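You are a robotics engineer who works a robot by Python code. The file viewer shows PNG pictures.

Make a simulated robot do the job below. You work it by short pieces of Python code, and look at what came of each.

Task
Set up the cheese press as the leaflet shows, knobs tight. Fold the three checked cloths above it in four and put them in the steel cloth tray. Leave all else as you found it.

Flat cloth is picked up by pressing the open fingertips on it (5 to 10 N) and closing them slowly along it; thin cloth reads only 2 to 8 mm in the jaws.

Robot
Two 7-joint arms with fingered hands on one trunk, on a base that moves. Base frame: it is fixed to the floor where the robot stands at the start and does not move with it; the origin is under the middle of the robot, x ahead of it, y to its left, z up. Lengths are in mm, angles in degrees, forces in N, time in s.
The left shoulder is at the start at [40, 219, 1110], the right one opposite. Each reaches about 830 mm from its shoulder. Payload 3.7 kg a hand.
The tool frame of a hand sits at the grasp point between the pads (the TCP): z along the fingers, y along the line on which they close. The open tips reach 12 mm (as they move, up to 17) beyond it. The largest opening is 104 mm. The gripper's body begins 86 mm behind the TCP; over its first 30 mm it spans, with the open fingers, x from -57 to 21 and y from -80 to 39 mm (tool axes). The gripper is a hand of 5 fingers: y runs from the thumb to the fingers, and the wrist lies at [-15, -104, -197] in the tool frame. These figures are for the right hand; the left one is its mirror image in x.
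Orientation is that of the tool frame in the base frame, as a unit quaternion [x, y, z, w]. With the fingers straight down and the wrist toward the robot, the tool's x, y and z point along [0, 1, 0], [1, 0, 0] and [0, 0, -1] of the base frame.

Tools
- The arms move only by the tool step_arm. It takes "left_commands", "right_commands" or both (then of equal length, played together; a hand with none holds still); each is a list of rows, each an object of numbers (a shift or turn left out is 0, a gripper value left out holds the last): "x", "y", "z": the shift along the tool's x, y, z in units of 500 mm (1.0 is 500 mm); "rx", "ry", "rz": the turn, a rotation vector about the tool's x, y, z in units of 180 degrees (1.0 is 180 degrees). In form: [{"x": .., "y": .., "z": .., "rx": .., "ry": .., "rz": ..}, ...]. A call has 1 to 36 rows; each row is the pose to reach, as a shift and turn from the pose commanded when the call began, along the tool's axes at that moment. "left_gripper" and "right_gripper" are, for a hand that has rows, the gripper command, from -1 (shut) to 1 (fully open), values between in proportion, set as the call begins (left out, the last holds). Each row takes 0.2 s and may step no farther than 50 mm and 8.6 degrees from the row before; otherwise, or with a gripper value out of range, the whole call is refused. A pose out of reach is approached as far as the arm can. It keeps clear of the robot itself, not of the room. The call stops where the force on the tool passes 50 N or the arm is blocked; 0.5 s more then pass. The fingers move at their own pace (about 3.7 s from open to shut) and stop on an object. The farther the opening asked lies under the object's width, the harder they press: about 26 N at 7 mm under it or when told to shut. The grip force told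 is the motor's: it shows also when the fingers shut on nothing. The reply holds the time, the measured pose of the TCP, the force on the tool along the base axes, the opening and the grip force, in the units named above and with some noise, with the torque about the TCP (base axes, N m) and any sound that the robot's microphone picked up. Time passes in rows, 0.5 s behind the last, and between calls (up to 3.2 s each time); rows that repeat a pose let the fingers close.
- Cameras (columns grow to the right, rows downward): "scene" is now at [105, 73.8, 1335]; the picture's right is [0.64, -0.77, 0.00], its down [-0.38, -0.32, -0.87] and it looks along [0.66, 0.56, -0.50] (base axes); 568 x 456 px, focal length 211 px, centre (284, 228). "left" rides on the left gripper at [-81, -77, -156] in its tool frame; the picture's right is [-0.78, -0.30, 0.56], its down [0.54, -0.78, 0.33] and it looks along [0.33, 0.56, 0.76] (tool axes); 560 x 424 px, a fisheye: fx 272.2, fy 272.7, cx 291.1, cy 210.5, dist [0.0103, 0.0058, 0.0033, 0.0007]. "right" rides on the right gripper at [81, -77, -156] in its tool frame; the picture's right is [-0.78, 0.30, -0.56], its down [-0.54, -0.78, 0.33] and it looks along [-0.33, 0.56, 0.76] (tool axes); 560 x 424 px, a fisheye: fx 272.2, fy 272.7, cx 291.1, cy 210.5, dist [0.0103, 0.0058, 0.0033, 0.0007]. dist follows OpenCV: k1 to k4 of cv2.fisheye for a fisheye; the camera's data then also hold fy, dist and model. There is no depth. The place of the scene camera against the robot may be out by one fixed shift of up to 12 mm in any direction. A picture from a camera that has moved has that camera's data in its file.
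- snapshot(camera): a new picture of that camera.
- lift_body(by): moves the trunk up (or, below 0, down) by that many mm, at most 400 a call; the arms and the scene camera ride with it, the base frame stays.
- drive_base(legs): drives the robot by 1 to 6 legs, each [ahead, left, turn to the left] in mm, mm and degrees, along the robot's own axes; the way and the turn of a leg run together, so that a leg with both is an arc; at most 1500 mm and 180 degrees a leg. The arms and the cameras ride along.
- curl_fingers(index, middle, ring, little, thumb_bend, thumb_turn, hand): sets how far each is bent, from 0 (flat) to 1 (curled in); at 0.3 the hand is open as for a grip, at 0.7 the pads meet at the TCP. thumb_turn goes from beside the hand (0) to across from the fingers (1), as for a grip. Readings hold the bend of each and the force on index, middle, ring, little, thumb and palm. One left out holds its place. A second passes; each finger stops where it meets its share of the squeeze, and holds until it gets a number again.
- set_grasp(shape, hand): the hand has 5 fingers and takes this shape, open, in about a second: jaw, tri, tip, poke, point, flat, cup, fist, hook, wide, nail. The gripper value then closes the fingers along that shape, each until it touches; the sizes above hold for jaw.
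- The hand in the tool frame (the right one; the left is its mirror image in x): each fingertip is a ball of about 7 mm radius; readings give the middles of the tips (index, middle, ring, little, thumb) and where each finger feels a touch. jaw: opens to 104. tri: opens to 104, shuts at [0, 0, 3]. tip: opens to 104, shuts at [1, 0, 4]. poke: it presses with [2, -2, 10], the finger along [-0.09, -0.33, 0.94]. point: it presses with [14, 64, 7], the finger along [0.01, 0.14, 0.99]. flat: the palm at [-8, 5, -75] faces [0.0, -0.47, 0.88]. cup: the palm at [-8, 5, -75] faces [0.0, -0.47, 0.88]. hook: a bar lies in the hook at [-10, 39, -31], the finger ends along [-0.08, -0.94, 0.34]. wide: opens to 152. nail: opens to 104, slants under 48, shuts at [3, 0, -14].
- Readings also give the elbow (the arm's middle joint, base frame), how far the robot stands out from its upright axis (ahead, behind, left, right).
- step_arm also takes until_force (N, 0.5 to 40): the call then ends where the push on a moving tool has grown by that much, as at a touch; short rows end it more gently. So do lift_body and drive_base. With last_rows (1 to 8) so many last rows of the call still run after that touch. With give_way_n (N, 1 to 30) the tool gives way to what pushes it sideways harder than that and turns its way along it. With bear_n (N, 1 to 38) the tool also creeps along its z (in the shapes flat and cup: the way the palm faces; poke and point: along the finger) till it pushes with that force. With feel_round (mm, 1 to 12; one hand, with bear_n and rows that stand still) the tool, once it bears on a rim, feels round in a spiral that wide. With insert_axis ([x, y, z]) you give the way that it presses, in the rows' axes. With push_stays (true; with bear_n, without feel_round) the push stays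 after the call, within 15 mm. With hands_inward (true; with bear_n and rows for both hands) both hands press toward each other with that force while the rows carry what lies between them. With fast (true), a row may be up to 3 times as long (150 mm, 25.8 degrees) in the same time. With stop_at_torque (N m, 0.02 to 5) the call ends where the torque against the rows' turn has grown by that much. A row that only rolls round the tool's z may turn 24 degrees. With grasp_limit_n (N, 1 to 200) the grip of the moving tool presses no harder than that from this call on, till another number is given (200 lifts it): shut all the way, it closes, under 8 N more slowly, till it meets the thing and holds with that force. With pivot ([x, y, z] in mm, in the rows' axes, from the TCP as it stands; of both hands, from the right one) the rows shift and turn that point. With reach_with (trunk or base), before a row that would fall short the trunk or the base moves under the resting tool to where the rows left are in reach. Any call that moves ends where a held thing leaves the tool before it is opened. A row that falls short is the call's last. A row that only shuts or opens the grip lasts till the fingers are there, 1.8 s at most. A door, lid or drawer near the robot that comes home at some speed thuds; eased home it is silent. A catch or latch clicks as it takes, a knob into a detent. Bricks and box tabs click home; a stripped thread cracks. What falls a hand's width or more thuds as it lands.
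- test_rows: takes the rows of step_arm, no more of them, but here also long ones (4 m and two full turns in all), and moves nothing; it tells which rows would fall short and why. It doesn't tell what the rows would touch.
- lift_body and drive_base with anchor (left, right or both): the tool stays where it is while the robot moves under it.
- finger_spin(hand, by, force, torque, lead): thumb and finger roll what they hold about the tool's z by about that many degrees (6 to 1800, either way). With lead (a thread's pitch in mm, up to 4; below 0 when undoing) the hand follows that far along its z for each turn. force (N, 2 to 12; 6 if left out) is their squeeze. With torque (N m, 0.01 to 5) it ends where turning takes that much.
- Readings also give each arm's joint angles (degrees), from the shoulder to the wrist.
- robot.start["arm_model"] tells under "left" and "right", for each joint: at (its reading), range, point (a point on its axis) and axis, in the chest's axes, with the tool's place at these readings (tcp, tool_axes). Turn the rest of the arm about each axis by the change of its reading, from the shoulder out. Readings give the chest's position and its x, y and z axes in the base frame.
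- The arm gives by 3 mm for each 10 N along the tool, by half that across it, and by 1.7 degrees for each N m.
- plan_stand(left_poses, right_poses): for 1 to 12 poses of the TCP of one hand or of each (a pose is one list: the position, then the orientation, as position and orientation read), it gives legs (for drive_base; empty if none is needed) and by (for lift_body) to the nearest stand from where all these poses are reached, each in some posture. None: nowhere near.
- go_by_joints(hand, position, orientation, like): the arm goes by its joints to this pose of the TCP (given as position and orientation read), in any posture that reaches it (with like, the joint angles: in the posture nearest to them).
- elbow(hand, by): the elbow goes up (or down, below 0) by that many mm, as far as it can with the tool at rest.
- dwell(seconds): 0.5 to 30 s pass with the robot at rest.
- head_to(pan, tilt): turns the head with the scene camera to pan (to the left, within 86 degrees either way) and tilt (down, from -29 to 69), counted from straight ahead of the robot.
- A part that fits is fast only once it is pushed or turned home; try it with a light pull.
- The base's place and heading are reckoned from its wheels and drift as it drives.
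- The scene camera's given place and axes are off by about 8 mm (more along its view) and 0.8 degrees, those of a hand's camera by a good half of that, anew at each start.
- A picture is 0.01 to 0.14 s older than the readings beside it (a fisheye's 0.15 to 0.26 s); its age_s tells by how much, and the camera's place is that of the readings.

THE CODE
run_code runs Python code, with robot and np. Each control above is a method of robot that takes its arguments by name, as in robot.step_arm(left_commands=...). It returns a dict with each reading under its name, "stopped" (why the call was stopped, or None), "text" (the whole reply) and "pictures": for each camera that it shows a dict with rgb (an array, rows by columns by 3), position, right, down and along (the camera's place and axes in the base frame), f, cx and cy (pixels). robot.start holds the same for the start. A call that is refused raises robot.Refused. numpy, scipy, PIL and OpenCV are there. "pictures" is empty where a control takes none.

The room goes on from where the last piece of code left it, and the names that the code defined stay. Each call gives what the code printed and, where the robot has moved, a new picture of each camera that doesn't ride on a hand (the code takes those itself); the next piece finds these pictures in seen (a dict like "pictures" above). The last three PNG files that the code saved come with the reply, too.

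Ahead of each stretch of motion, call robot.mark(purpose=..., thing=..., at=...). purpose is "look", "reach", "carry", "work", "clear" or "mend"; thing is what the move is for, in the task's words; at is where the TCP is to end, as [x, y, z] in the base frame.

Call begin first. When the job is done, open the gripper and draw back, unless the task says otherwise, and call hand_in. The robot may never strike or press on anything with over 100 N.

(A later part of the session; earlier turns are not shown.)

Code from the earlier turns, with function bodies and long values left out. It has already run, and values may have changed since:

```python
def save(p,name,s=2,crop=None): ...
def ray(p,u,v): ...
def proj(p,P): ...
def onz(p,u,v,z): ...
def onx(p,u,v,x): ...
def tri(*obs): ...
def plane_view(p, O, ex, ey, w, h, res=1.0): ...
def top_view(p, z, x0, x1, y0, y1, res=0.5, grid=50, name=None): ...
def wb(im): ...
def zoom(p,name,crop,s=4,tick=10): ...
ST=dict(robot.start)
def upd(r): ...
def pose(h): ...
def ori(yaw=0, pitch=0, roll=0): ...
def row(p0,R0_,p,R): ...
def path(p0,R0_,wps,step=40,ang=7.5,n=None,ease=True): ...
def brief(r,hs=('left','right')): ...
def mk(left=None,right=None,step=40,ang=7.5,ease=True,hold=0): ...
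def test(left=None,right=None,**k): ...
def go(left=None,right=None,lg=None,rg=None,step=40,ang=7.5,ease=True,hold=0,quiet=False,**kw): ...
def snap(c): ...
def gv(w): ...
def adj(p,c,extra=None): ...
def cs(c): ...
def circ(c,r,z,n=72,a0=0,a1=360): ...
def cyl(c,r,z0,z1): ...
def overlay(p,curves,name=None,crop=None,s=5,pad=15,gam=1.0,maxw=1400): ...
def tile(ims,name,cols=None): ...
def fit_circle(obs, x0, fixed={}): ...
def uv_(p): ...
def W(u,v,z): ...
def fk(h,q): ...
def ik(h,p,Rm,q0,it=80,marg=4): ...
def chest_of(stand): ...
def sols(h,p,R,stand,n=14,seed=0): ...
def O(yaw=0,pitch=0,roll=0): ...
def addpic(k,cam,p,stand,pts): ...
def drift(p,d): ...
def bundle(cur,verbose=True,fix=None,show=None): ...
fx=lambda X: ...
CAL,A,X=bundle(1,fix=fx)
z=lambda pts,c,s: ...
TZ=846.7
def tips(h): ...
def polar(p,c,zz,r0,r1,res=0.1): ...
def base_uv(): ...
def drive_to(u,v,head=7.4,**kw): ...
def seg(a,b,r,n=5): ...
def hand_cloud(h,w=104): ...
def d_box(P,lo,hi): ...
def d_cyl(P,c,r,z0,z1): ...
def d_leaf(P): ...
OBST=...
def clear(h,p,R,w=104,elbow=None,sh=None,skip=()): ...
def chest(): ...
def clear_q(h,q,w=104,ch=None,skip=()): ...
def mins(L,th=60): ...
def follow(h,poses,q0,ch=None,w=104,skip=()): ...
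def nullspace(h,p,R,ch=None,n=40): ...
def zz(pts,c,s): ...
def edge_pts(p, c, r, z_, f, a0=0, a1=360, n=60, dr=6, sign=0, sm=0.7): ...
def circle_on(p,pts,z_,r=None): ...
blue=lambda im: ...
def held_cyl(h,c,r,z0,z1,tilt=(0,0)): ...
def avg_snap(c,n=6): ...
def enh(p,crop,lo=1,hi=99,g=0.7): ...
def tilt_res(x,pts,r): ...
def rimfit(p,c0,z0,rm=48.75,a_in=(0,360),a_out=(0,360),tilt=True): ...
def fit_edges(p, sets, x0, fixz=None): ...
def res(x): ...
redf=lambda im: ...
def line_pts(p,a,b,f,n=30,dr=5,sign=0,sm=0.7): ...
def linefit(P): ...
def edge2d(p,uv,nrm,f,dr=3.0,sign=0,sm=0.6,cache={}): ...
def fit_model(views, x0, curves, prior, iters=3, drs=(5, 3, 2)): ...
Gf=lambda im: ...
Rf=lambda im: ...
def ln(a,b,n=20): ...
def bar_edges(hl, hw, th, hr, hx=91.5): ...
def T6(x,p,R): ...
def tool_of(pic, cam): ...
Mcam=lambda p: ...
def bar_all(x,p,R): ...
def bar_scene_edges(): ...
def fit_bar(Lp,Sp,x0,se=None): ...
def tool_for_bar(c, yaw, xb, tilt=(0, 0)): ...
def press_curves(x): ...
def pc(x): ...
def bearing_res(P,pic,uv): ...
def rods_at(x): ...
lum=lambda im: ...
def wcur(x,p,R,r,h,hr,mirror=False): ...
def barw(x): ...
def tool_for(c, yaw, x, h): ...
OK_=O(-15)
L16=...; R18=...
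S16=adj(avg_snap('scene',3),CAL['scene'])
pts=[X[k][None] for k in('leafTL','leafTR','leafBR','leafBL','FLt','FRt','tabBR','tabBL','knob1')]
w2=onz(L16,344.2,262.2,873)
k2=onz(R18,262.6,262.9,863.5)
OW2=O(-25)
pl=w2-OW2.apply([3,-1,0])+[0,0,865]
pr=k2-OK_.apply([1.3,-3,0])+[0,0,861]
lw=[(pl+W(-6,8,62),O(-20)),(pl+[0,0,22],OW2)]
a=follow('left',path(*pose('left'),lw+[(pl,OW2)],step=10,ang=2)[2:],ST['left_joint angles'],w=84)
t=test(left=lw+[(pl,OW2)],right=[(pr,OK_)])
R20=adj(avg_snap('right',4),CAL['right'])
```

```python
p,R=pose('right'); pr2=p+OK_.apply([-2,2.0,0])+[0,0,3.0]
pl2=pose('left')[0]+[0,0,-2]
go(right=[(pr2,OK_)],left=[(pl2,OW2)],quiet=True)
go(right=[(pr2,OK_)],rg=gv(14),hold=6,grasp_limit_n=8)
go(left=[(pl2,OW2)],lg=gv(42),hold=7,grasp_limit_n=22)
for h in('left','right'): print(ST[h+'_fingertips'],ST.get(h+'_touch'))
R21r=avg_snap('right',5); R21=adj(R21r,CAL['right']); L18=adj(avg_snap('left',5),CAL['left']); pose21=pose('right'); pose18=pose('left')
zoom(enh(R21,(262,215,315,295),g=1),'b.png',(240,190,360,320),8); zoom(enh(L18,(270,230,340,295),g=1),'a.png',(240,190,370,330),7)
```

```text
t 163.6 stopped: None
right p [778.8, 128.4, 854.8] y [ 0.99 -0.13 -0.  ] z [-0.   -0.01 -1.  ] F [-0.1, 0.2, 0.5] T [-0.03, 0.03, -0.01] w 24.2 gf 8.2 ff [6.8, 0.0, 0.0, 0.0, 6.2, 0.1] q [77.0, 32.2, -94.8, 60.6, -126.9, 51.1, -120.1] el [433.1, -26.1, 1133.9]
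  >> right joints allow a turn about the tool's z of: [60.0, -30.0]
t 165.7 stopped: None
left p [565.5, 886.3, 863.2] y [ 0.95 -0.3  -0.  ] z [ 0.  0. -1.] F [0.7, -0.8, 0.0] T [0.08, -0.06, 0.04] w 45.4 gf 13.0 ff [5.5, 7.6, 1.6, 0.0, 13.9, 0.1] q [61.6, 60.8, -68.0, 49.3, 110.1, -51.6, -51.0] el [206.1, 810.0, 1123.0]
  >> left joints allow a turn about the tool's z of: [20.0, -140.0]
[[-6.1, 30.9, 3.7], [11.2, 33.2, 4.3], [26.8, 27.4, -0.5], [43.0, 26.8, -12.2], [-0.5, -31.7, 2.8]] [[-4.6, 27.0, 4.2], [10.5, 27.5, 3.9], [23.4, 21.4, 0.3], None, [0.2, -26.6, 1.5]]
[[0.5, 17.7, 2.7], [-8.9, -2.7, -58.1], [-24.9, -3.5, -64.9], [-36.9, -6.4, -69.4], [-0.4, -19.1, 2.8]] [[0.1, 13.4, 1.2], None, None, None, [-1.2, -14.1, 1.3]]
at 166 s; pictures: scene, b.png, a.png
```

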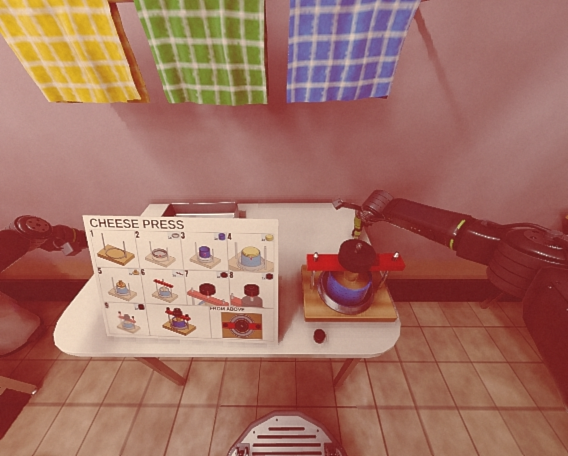

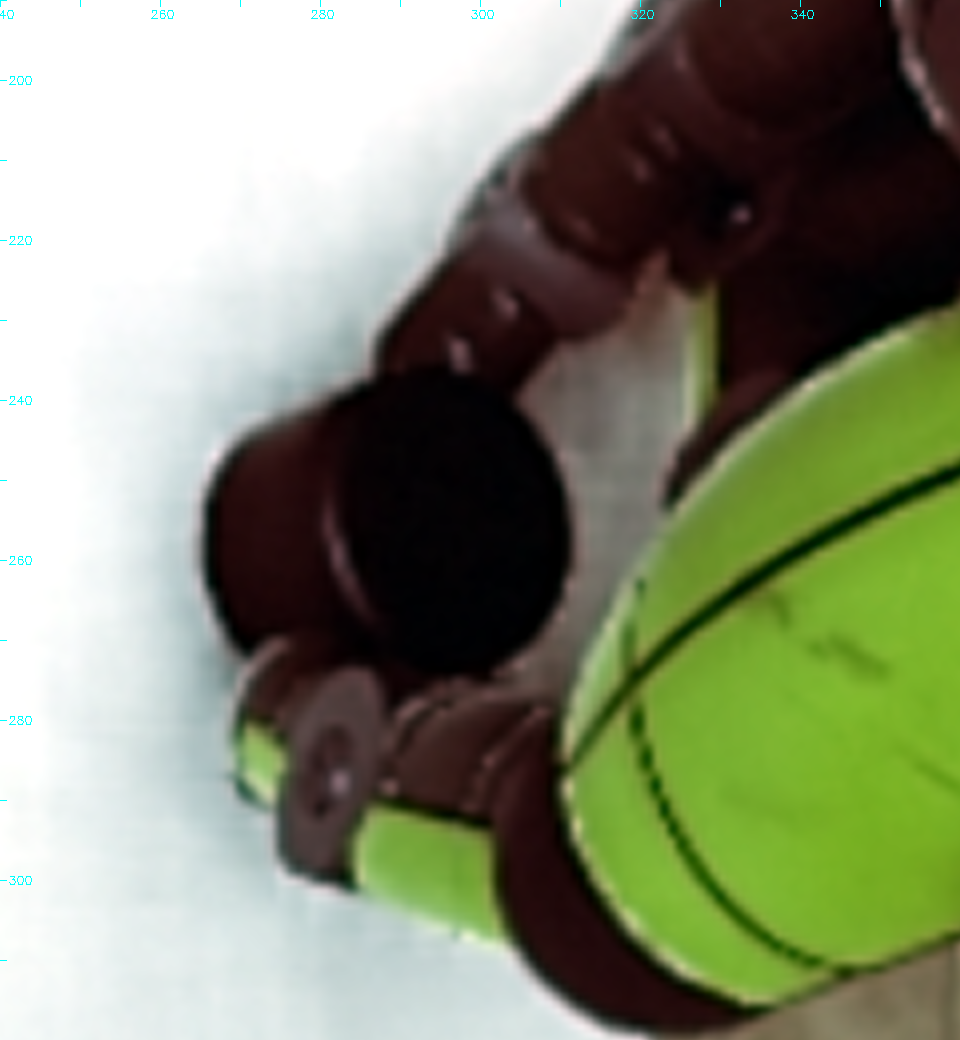

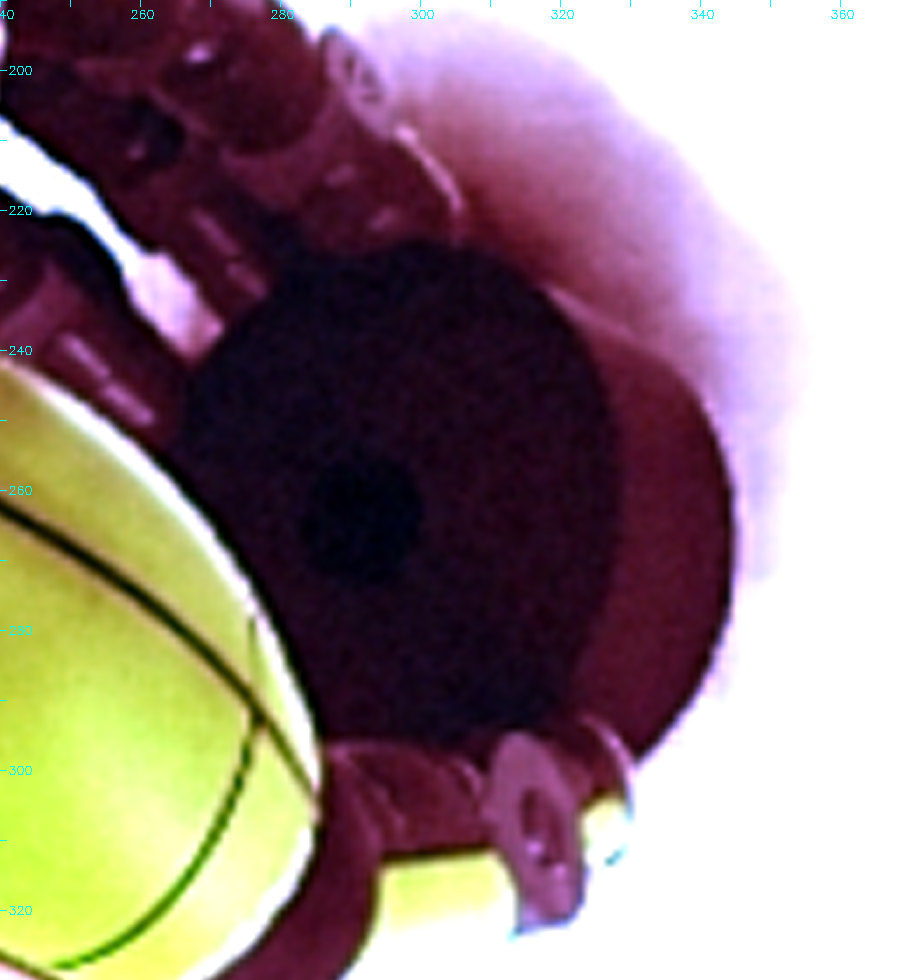

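```python
pl,Rl=pose('left'); pr,Rr=pose('right'); OP=O(-45)
lw=[(pl+W(-8,8,50),O(-28)),(W(610,840,1020),O(-32)),(W(545,815,1155),O(-32)),(W(525,620,1180),O(-35)),(W(538,300,1170),O(-42)),(W(553,122,1120),OP)]
rw=[(pr+[0,0,40],OK_),(W(760,-20,980),O(-12)),(W(690,-90,1065),O(-10))]
a=follow('left',path(pl,Rl,lw,step=20,ang=4),ST['left_joint angles'],w=56); b=follow('right',path(pr,Rr,rw),ST['right_joint angles'],w=30); print(a,b)
robot.mark(purpose="carry",thing="small weight",at=W(553,122,1043).round().tolist())
t=test(left=lw,right=rw,step=45)
if 'every row' in t['text'] and a['clear'].get('leaflet',99)>15:
    go(left=lw,right=rw,step=45); print(ST.get('left_touch'),ST.get('right_touch'))
    L19=adj(avg_snap('left',6),CAL['left']); S17=adj(avg_snap('scene',3),CAL['scene'])
    zoom(enh(L19,(270,230,400,310),hi=80,g=1),'a.png',(250,190,430,350),6)
```

```text
{'q': array([ 98.,   1., -77.,  89.,  72., -77.,  45.]), 'err': np.float64(0.002), 'margin': 24, 'clear': {'leaflet': 24, 'leafback': 28, 'table': 13, 'tray': 12}} {'q': array([  97.,   63.,  -88.,   90., -110.,   69., -140.]), 'err': np.float64(0.002), 'margin': 32, 'clear': {'rodR': 44, 'table': 15}}
27 rows: every row is in reach
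left fingertips at the last pose, as now bent (base frame): [[553.0, 169.0, 1117.0], [565.0, 181.0, 1117.0], [570.0, 197.0, 1121.0], [579.0, 210.0, 1133.0], [506.0, 211.0, 1118.0]]
right fingertips at the last pose, as now bent (base frame): [[714.0, -3.0, 1061.0], [692.0, -10.0, 1122.0], [690.0, -27.0, 1129.0], [688.0, -39.0, 1134.0], [677.0, -1.0, 1061.0]]
t 172.3 stopped: None
left p [532.0, 191.3, 1120.7] y [ 0.79 -0.61  0.  ] z [ 0.  0. -1.] F [0.0, -0.6, -4.4] T [0.08, 0.01, 0.03] w 45.5 gf 13.2 ff [5.1, 6.2, 0.8, 0.0, 11.5, 0.0] q [99.7, 0.9, -78.1, 89.2, 73.3, -75.6, 46.1] el [399.1, 550.1, 1256.1]
right p [696.0, -2.6, 1063.8] y [ 1.   -0.04  0.  ] z [ 0.  0. -1.] F [-0.1, 0.1, 0.0] T [-0.02, -0.01, -0.01] w 24.5 gf 8.0 ff [6.3, 0.0, 0.0, 0.0, 6.0, 0.0] q [96.5, 63.1, -86.8, 90.4, -110.0, 69.4, -140.0] el [338.0, -161.1, 1216.9]
  >> left joints allow a turn about the tool's z of: [90.0, -80.0]
  >> right joints allow a turn about the tool's z of: [120.0, -20.0]
[[-4.0, 26.1, 4.5], [9.8, 28.5, 4.2], [23.4, 21.9, 0.2], None, [1.1, -27.0, 2.8]] [[0.0, 13.8, 1.8], None, None, None, [0.3, -12.6, 0.1]]
at 172 s; pictures: scene, a.png
```

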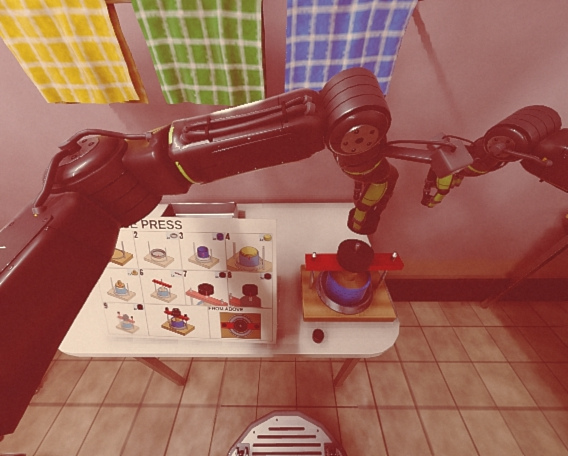

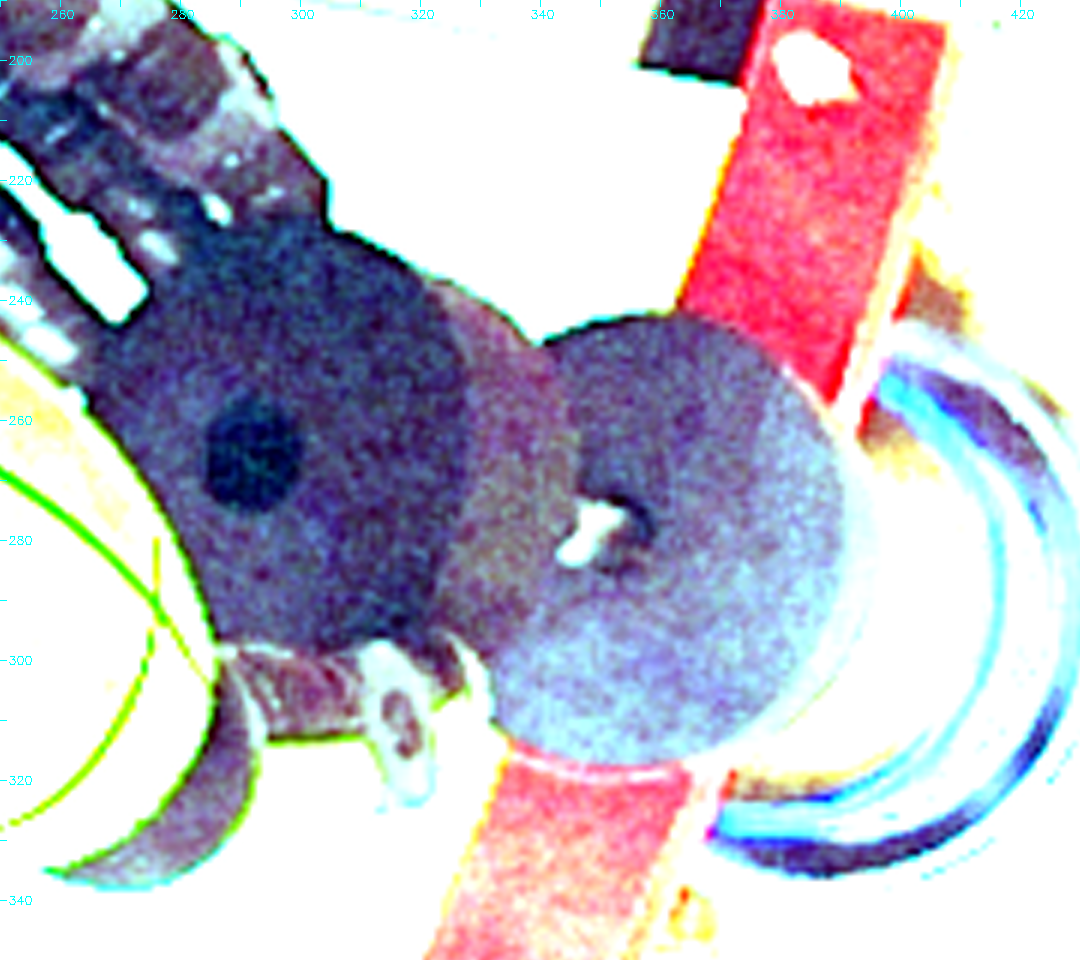

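```python
p,R=pose('left')
def w2cur(x,p,R,r,h,hr):
    T=T6([x[0],x[1],x[2],x[3],x[4],0],p,R); m=lambda P:P*[-1,1,1]
    return [(0,T(m(circ((0,0),hr,0,20,0,342))),Rf),(0,T(m(circ((0,0),r,h,20,-70,5))),Rf),(0,T(m(circ((0,0),r,0,20,-65,10))),Rf),(0,T(m(circ((0,0),r,0,8,25,50))),Rf)]
x,e=fit_model([L18],[4,-1,-9.5,0,0,28,26,6.8],lambda x:w2cur(x,*pose18,*x[5:8]),lambda x:[(x[2]+9.5)/1.5,x[3]/.2,x[4]/.2,(x[7]-6.8)/.2]); print(x.round(2),e); WD2=x[5:8].copy(); x0=x[:5].copy()
xw2,e=fit_model([L19],x0,lambda x:w2cur(x,p,R,*WD2),lambda x:list((x-x0)/[2,2,1.5,5,5])); print(xw2.round(2),e)
def stack(x):
    T=press_curves(x); return [(0,T(ln((18.5,-48,0),(18.5,-80,0),12)),redf),(0,T(ln((-18.5,-55,-17.2),(-18.5,-105,-17.2),12)),redf),(0,T(ln((18.5,55,0),(18.5,100,0),12)),redf),(0,T(ln((-18.5,62,-17.2),(-18.5,100,-17.2),12)),redf),
      (0,T(circ((x[4],x[5]),39.25,27,14,-85,-50)),Rf),(0,T(circ((x[4],x[5]),39.25,27,14,65,110)),Rf),(0,T(circ((x[4],x[5]),39.25,27,24,120,250)),Rf),(0,T(ln((15,-111,0),(-15,-111,0),8)),redf)]
xq,e=fit_model([L19],[551,121,997,-.5,0,0],stack,lambda x:[(x[2]-997)/5,x[4]/2,x[5]/2],4,(5,3,2,2)); print(xq.round(2),e)
T=press_curves(xq)
E=dict(L19); E['rgb']=np.clip((L19['rgb']-[90,15,20])*[1.8,3,3],0,255)
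overlay(E,[c for _,c,_ in stack(xq)+w2cur(xw2,p,R,*WD2)]+[T(circ((0,0),4.6,27,12)),T(circ((0,0),4.6,48,12)),T(circ((0,-91.5),3.5,23,12))],'a.png',(255,165,430,380),5.5)
```

```text
[ 2.79 -2.81 -9.58  0.06 -0.04 28.36 25.29  6.83] [0.27, 0.1, 0.25, 0.23]
[ 3.36 -3.44 -8.84 -0.35 -2.94] [0.27, 0.43, 0.31, 0.16]
[550.31 124.12 998.76  -1.     1.25  -2.1 ] [0.09, 0.1, 0.1, 0.08, 0.25, 0.13, 0.22, 0.05]
at 172 s; pictures: a.png
```

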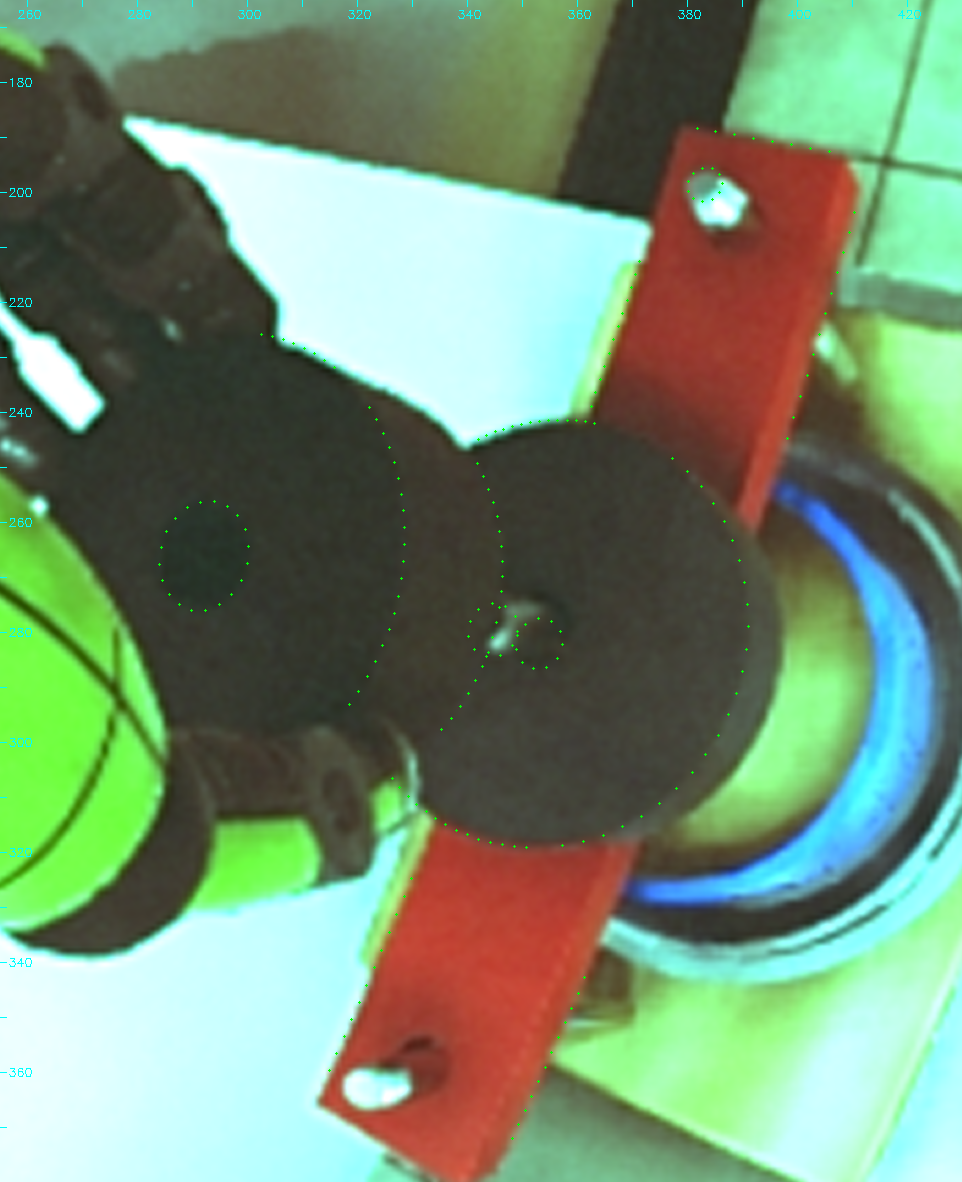

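```python
pt,Rt=tool_for(W(550.8,123.0,1054),-45,xw2,WD2[1])
go(left=[(pt+[0,0,15],Rt),(pt,Rt)],step=20)
p,R=pose('left'); print('bottom at',uv_(T6([*xw2,0],p,R)(np.array([0,0,WD2[1]]))))
r=go(left=[(pt+[0,0,-36],Rt)],step=3.5,until_force=3.5,ease=False)
p,R=pose('left'); print('bottom at',uv_(T6([*xw2,0],p,R)(np.array([0,0,WD2[1]]))))
E=avg_snap('left',3); E['rgb']=np.clip((E['rgb']-[90,15,20])*[1.8,3,3],0,255); zoom(E,'a.png',(250,150,430,360),5)
```

```text
t 174.1 stopped: None
left p [531.4, 189.4, 1070.2] y [ 0.79 -0.61 -0.01] z [ 0.03  0.04 -1.  ] F [-0.1, -0.4, -4.8] T [0.03, -0.01, 0.02] w 45.5 gf 13.1 ff [5.3, 6.2, 0.6, 0.0, 11.8, 0.0] q [96.4, 0.2, -83.5, 91.8, 67.4, -73.2, 48.7] el [403.0, 546.8, 1236.0]
  >> left joints allow a turn about the tool's z of: [100.0, -70.0]
bottom at [ 551.1  123.8 1053.9]
t 175.3 stopped: stopped in row 3 (left hand): the force on the tool changed by as much as was asked; the commanded pose now lies on the row's line, as far along as the tool got
left p [531.6, 189.7, 1067.2] y [ 0.79 -0.61 -0.01] z [ 0.03  0.04 -1.  ] F [0.0, -0.7, -3.9] T [0.04, 0.0, 0.02] w 45.6 gf 14.0 ff [5.9, 6.5, 1.5, 0.0, 12.9, 0.0] q [96.0, 0.3, -83.6, 91.9, 67.0, -73.1, 48.7] el [402.9, 547.0, 1233.9]
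  >> left joints allow a turn about the tool's z of: [100.0, -70.0]
  >> stopped in row 3 (left hand): the force on the tool changed by as much as was asked; the commanded pose now lies on the row's line, as far along as the tool got
bottom at [ 551.3  124.1 1050.9]
at 175 s; pictures: scene, a.png
```

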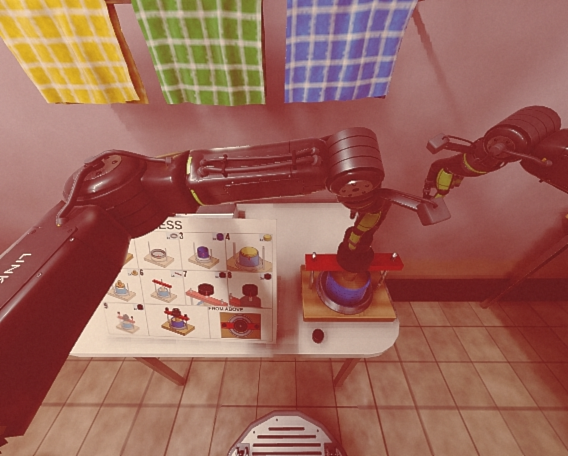

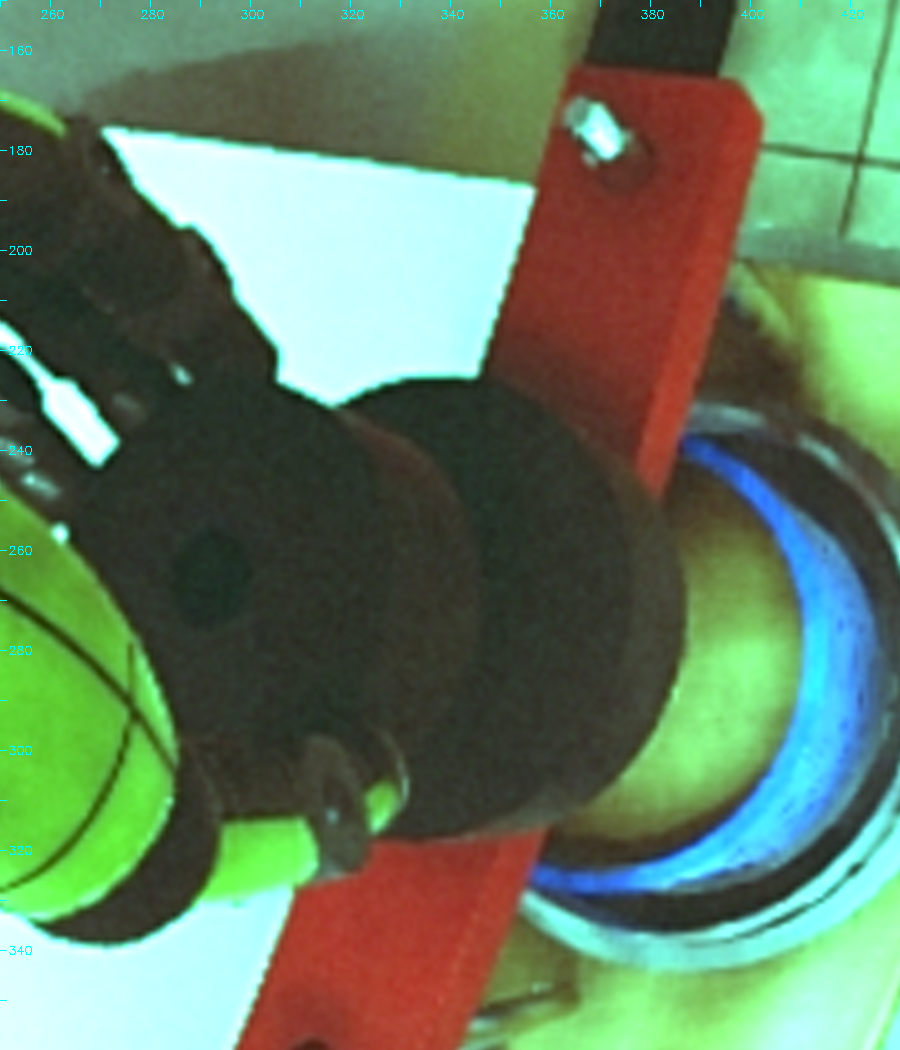

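```python
L20=adj(avg_snap('left',6),CAL['left']); p,R=pose('left')
xw3,e=fit_model([L20],xw2,lambda x:w2cur(x,p,R,*WD2),lambda x:list((x-xw2)/[1,1,.5,3,3])); print(xw3.round(2),e)
print('bottom at',uv_(T6([*xw3,0],p,R)(np.array([0,0,WD2[1]]))))
for zp,sg in((999,5),(1002,.2)):
    xq2,e=fit_model([L20],xq,stack,lambda x:[(x[2]-zp)/sg,x[4]/2,x[5]/2],4,(4,3,2,2)); print(xq2.round(2),e)
print([uv_(onz(L20,366.3,172.6,z_)) for z_ in(1020,1023,1026)])
tile([zoom(avg_snap('scene',4),None,(325,215,395,285),14)],'a.png')
```

```text
[ 3.22 -3.2  -8.96 -0.58 -2.55] [0.13, 0.15, 0.27, 0.15]
bottom at [ 551.6  123.9 1051. ]
[549.29 122.38 997.63  -1.05   1.2   -1.98] [0.1, 0.06, 0.06, 0.1, 0.14, 1.63, 0.25, 0.05]
[549.29 122.38 997.64  -1.05   1.2   -1.99] [0.1, 0.05, 0.05, 0.08, 0.15, 1.4, 0.26, 0.05]
[array([ 548.2,   30.4, 1020. ]), array([ 546.6,   31.6, 1023. ]), array([ 544.9,   32.8, 1026. ])]
at 175 s; pictures: a.png
```

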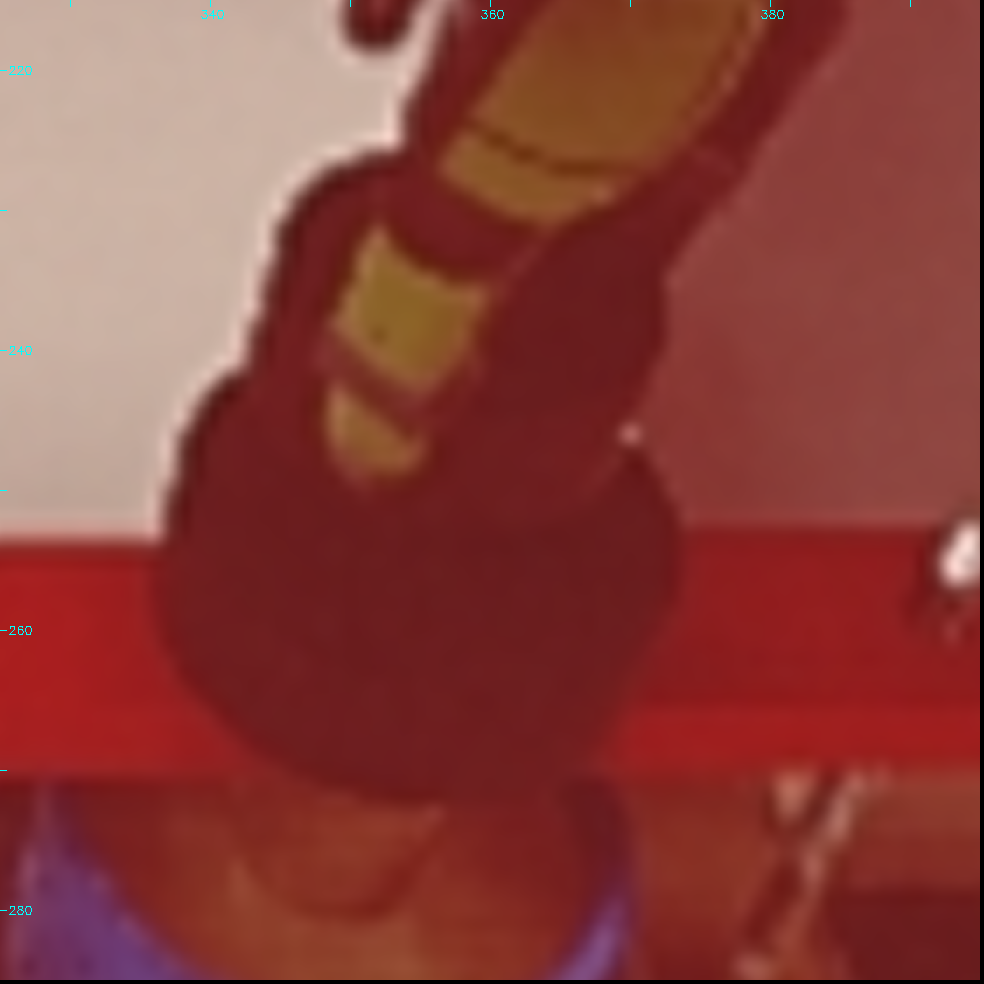

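```python
p,R=pose('left'); t2=p+W(-3.0,-2.0,0)
go(left=[(p+W(-1,-.7,1.5),Rt),(t2+[0,0,1],Rt)],step=2,ease=False,quiet=True)
r=go(left=[(t2+[0,0,-32],Rt)],step=3.5,until_force=3.5,ease=False)
p,R=pose('left'); print('bottom at',uv_(T6([*xw3,0],p,R)(np.array([0,0,WD2[1]]))))
E=avg_snap('left',3); E['rgb']=np.clip((E['rgb']-[90,15,20])*[1.8,3,3],0,255); zoom(E,'a.png',(250,150,430,360),5)
```

```text
t 178.8 stopped: stopped in row 10 (left hand): the force on the tool changed by as much as was asked; the commanded pose now lies on the row's line, as far along as the tool got
left p [529.5, 186.9, 1042.2] y [ 0.79 -0.61 -0.01] z [ 0.03  0.04 -1.  ] F [0.3, -0.3, -3.7] T [0.01, 0.01, 0.02] w 45.8 gf 13.5 ff [5.8, 7.5, 1.3, 0.1, 13.6, 0.1] q [93.5, 0.0, -85.5, 92.8, 63.8, -72.1, 50.9] el [404.0, 546.0, 1219.0]
  >> left joints allow a turn about the tool's z of: [100.0, -70.0]
  >> stopped in row 10 (left hand): the force on the tool changed by as much as was asked; the commanded pose now lies on the row's line, as far along as the tool got
bottom at [ 549.   121.4 1026. ]
at 179 s; pictures: scene, a.png
```

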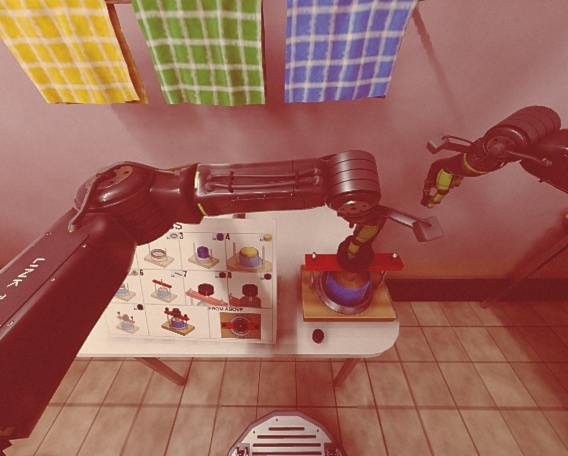

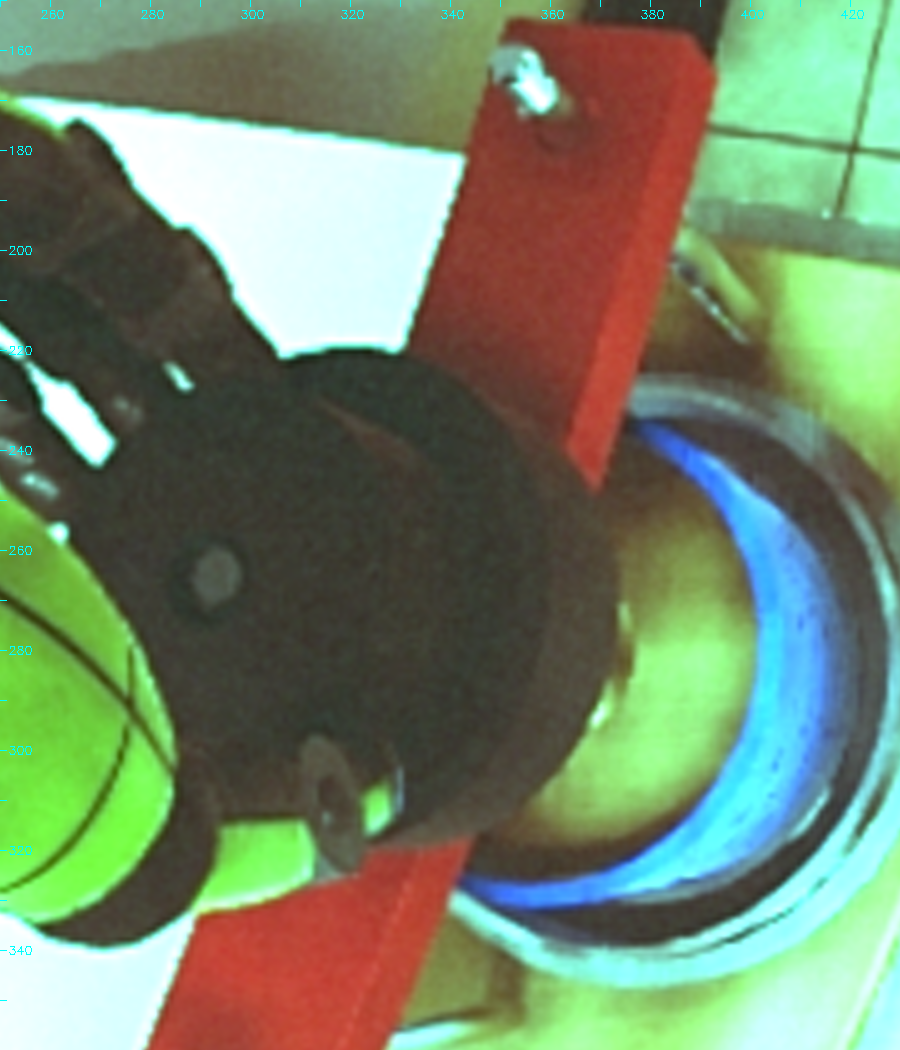

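```python
p,R=pose('left')
go(left=[(p+[0,0,-1.5],R)],quiet=True); print(ST['left_contact_force'])
robot.mark(purpose="clear",thing="small weight",at=[round(p[0]),round(p[1]),1095])
go(left=[(p+[0,0,-1.2],R)],lg=gv(74),hold=4,quiet=True)
go(left=[(p+[0,0,55],R)],quiet=True)
OBST['stack']=lambda P:np.minimum(d_cyl(P,(553,123),40,940,1052),np.minimum(d_cyl(P,(553,123),52,870,947),d_cyl(P,(553,123),67,870,897)))
OBST['bar']=lambda P:d_box(P,(534,11,979),(573,236,999))
for yaw in(-35,-50,-60):
    lw=[(W(470,190,1085),O(-45)),(W(425,215,1000),O(yaw)),(W(432,206,915),O(yaw))]
    a=follow('left',path(*pose('left'),lw,step=20),ST['left_joint angles'],w=46); print(yaw,a,follow('left',path(*lw[-1],[(W(436,205,857),O(yaw))]),a['q'],w=46))
rw=[(W(600,0,1085),O(-5)),(W(553,30,1075),O(0))]
print(follow('right',path(*pose('right'),rw+[(W(553,30,1020),O(0))]),ST['right_joint angles'],w=26))
```

```text
[0.6, 0.0, -1.6]
-35 {'q': array([  80.,   12., -101.,  126.,   37.,  -81.,   86.]), 'err': np.float64(0.002), 'margin': 13, 'clear': {'leaflet': 50, 'rodL': 56, 'table': 55, 'base': 32, 'stack': 28, 'bar': 41}} {'q': array([  74.,   11., -107.,  121.,   28.,  -76.,   86.]), 'err': np.float64(0.0), 'margin': 20, 'clear': {'leaflet': 40, 'rodL': 52, 'table': -3, 'base': -10, 'stack': 29, 'bar': 42}}
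-50 {'q': array([ 77.,  17., -98., 126.,  40., -71.,  66.]), 'err': np.float64(0.002), 'margin': 13, 'clear': {'leaflet': 52, 'rodL': 56, 'table': 55, 'base': 33, 'stack': 28, 'bar': 39}} {'q': array([  71.,   17., -103.,  120.,   31.,  -66.,   66.]), 'err': np.float64(0.0), 'margin': 21, 'clear': {'leaflet': 43, 'rodL': 52, 'table': -3, 'base': -10, 'stack': 25, 'bar': 38}}
-60 {'q': array([ 76.,  19., -95., 124.,  45., -64.,  52.]), 'err': np.float64(0.002), 'margin': 15, 'clear': {'leaflet': 54, 'rodL': 57, 'table': 55, 'base': 34, 'stack': 28, 'bar': 38}} {'q': array([  69.,   19., -100.,  119.,   36.,  -59.,   52.]), 'err': np.float64(0.0), 'margin': 22, 'clear': {'leaflet': 46, 'rodL': 53, 'table': -3, 'base': -8, 'stack': 18, 'bar': 38}}
{'q': array([  94.,   70.,  -89.,  130., -119.,   74., -117.]), 'err': np.float64(0.0), 'margin': 14, 'clear': {'rodR': 2, 'stack': 38, 'bar': 8}}
at 181 s; pictures: scene
```

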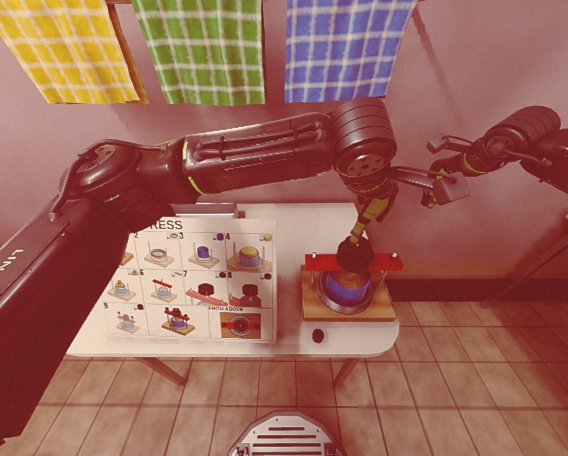

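```python
OK1=O(-55); OR=O(-5)
robot.mark(purpose="carry",thing="knob for the right rod",at=W(553,30,1030).round().tolist())
upd(robot.set_grasp(shape='tip',hand='left'))
lw=[(W(480,185,1088),O(-47)),(W(430,212,1020),OK1),(W(430,206,950),OK1)]
rw=[(W(660,-70,1070),O(-9)),(W(600,-10,1075),OR),(W(553,30,1062),OR)]
t=test(left=lw,right=rw,step=30)
if 'every row' in t['text']:
    go(left=lw,right=rw,step=30,lg=gv(46)); print(ST.get('right_touch'))
    R22r=avg_snap('right',6);L21r=avg_snap('left',6);S18r=avg_snap('scene',4)
    R22=adj(R22r,CAL['right']); L21=adj(L21r,CAL['left']); S18=adj(S18r,CAL['scene'])
    def boost(p,k=(1.8,3,3),o=(90,15,20)):
        E=dict(p); E['rgb']=np.clip((np.asarray(p['rgb'],float)-o)*k,0,255); return E
    zoom(boost(R22,(1.8,2,2)),'a.png',(215,205,345,315),9); zoom(L21,'b.png',(0,0,560,424),2.4)
    c=proj(L21,W(553,30,1035)).round().astype(int); print(c)
    zoom(L21,'c.png',(c[0]-45,max(0,c[1]-45),c[0]+45,c[1]+45),11)
```

```text
10 rows: every row is in reach
left fingertips at the last pose, as now bent (base frame): [[439.0, 217.0, 948.0], [404.0, 269.0, 993.0], [414.0, 282.0, 1004.0], [421.0, 291.0, 1006.0], [360.0, 303.0, 948.0]]
right fingertips at the last pose, as now bent (base frame): [[562.0, 102.0, 1059.0], [542.0, 93.0, 1120.0], [542.0, 76.0, 1127.0], [540.0, 64.0, 1132.0], [526.0, 101.0, 1059.0]]
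t 184.7 stopped: None
left p [399.3, 259.6, 950.9] y [ 0.67 -0.74 -0.  ] z [-0. -0. -1.] F [0.1, -0.4, 0.0] T [0.06, 0.01, 0.01] w 45.8 gf 0.0 ff [0.0, 0.1, 0.1, 0.0, 0.0, 0.0] q [80.6, 17.4, -92.7, 126.7, 48.3, -70.2, 59.8] el [380.0, 639.0, 1148.0]
right p [544.5, 101.3, 1061.9] y [1.   0.04 0.01] z [ 0.01  0.   -1.  ] F [-0.2, 0.0, 0.2] T [-0.01, -0.01, 0.0] w 25.1 gf 8.3 ff [6.5, 0.0, 0.0, 0.1, 6.1, 0.0] q [97.5, 68.8, -84.9, 129.0, -114.3, 82.1, -113.6] el [312.1, -179.1, 1218.0]
  >> left joints allow a turn about the tool's z of: [220.0, -110.0]
  >> right joints allow a turn about the tool's z of: [310.0, -40.0]
[[1.0, 13.7, 2.1], None, None, None, [-0.7, -13.0, -0.2]]
[194  59]
at 185 s; pictures: scene, a.png, b.png, c.png
```

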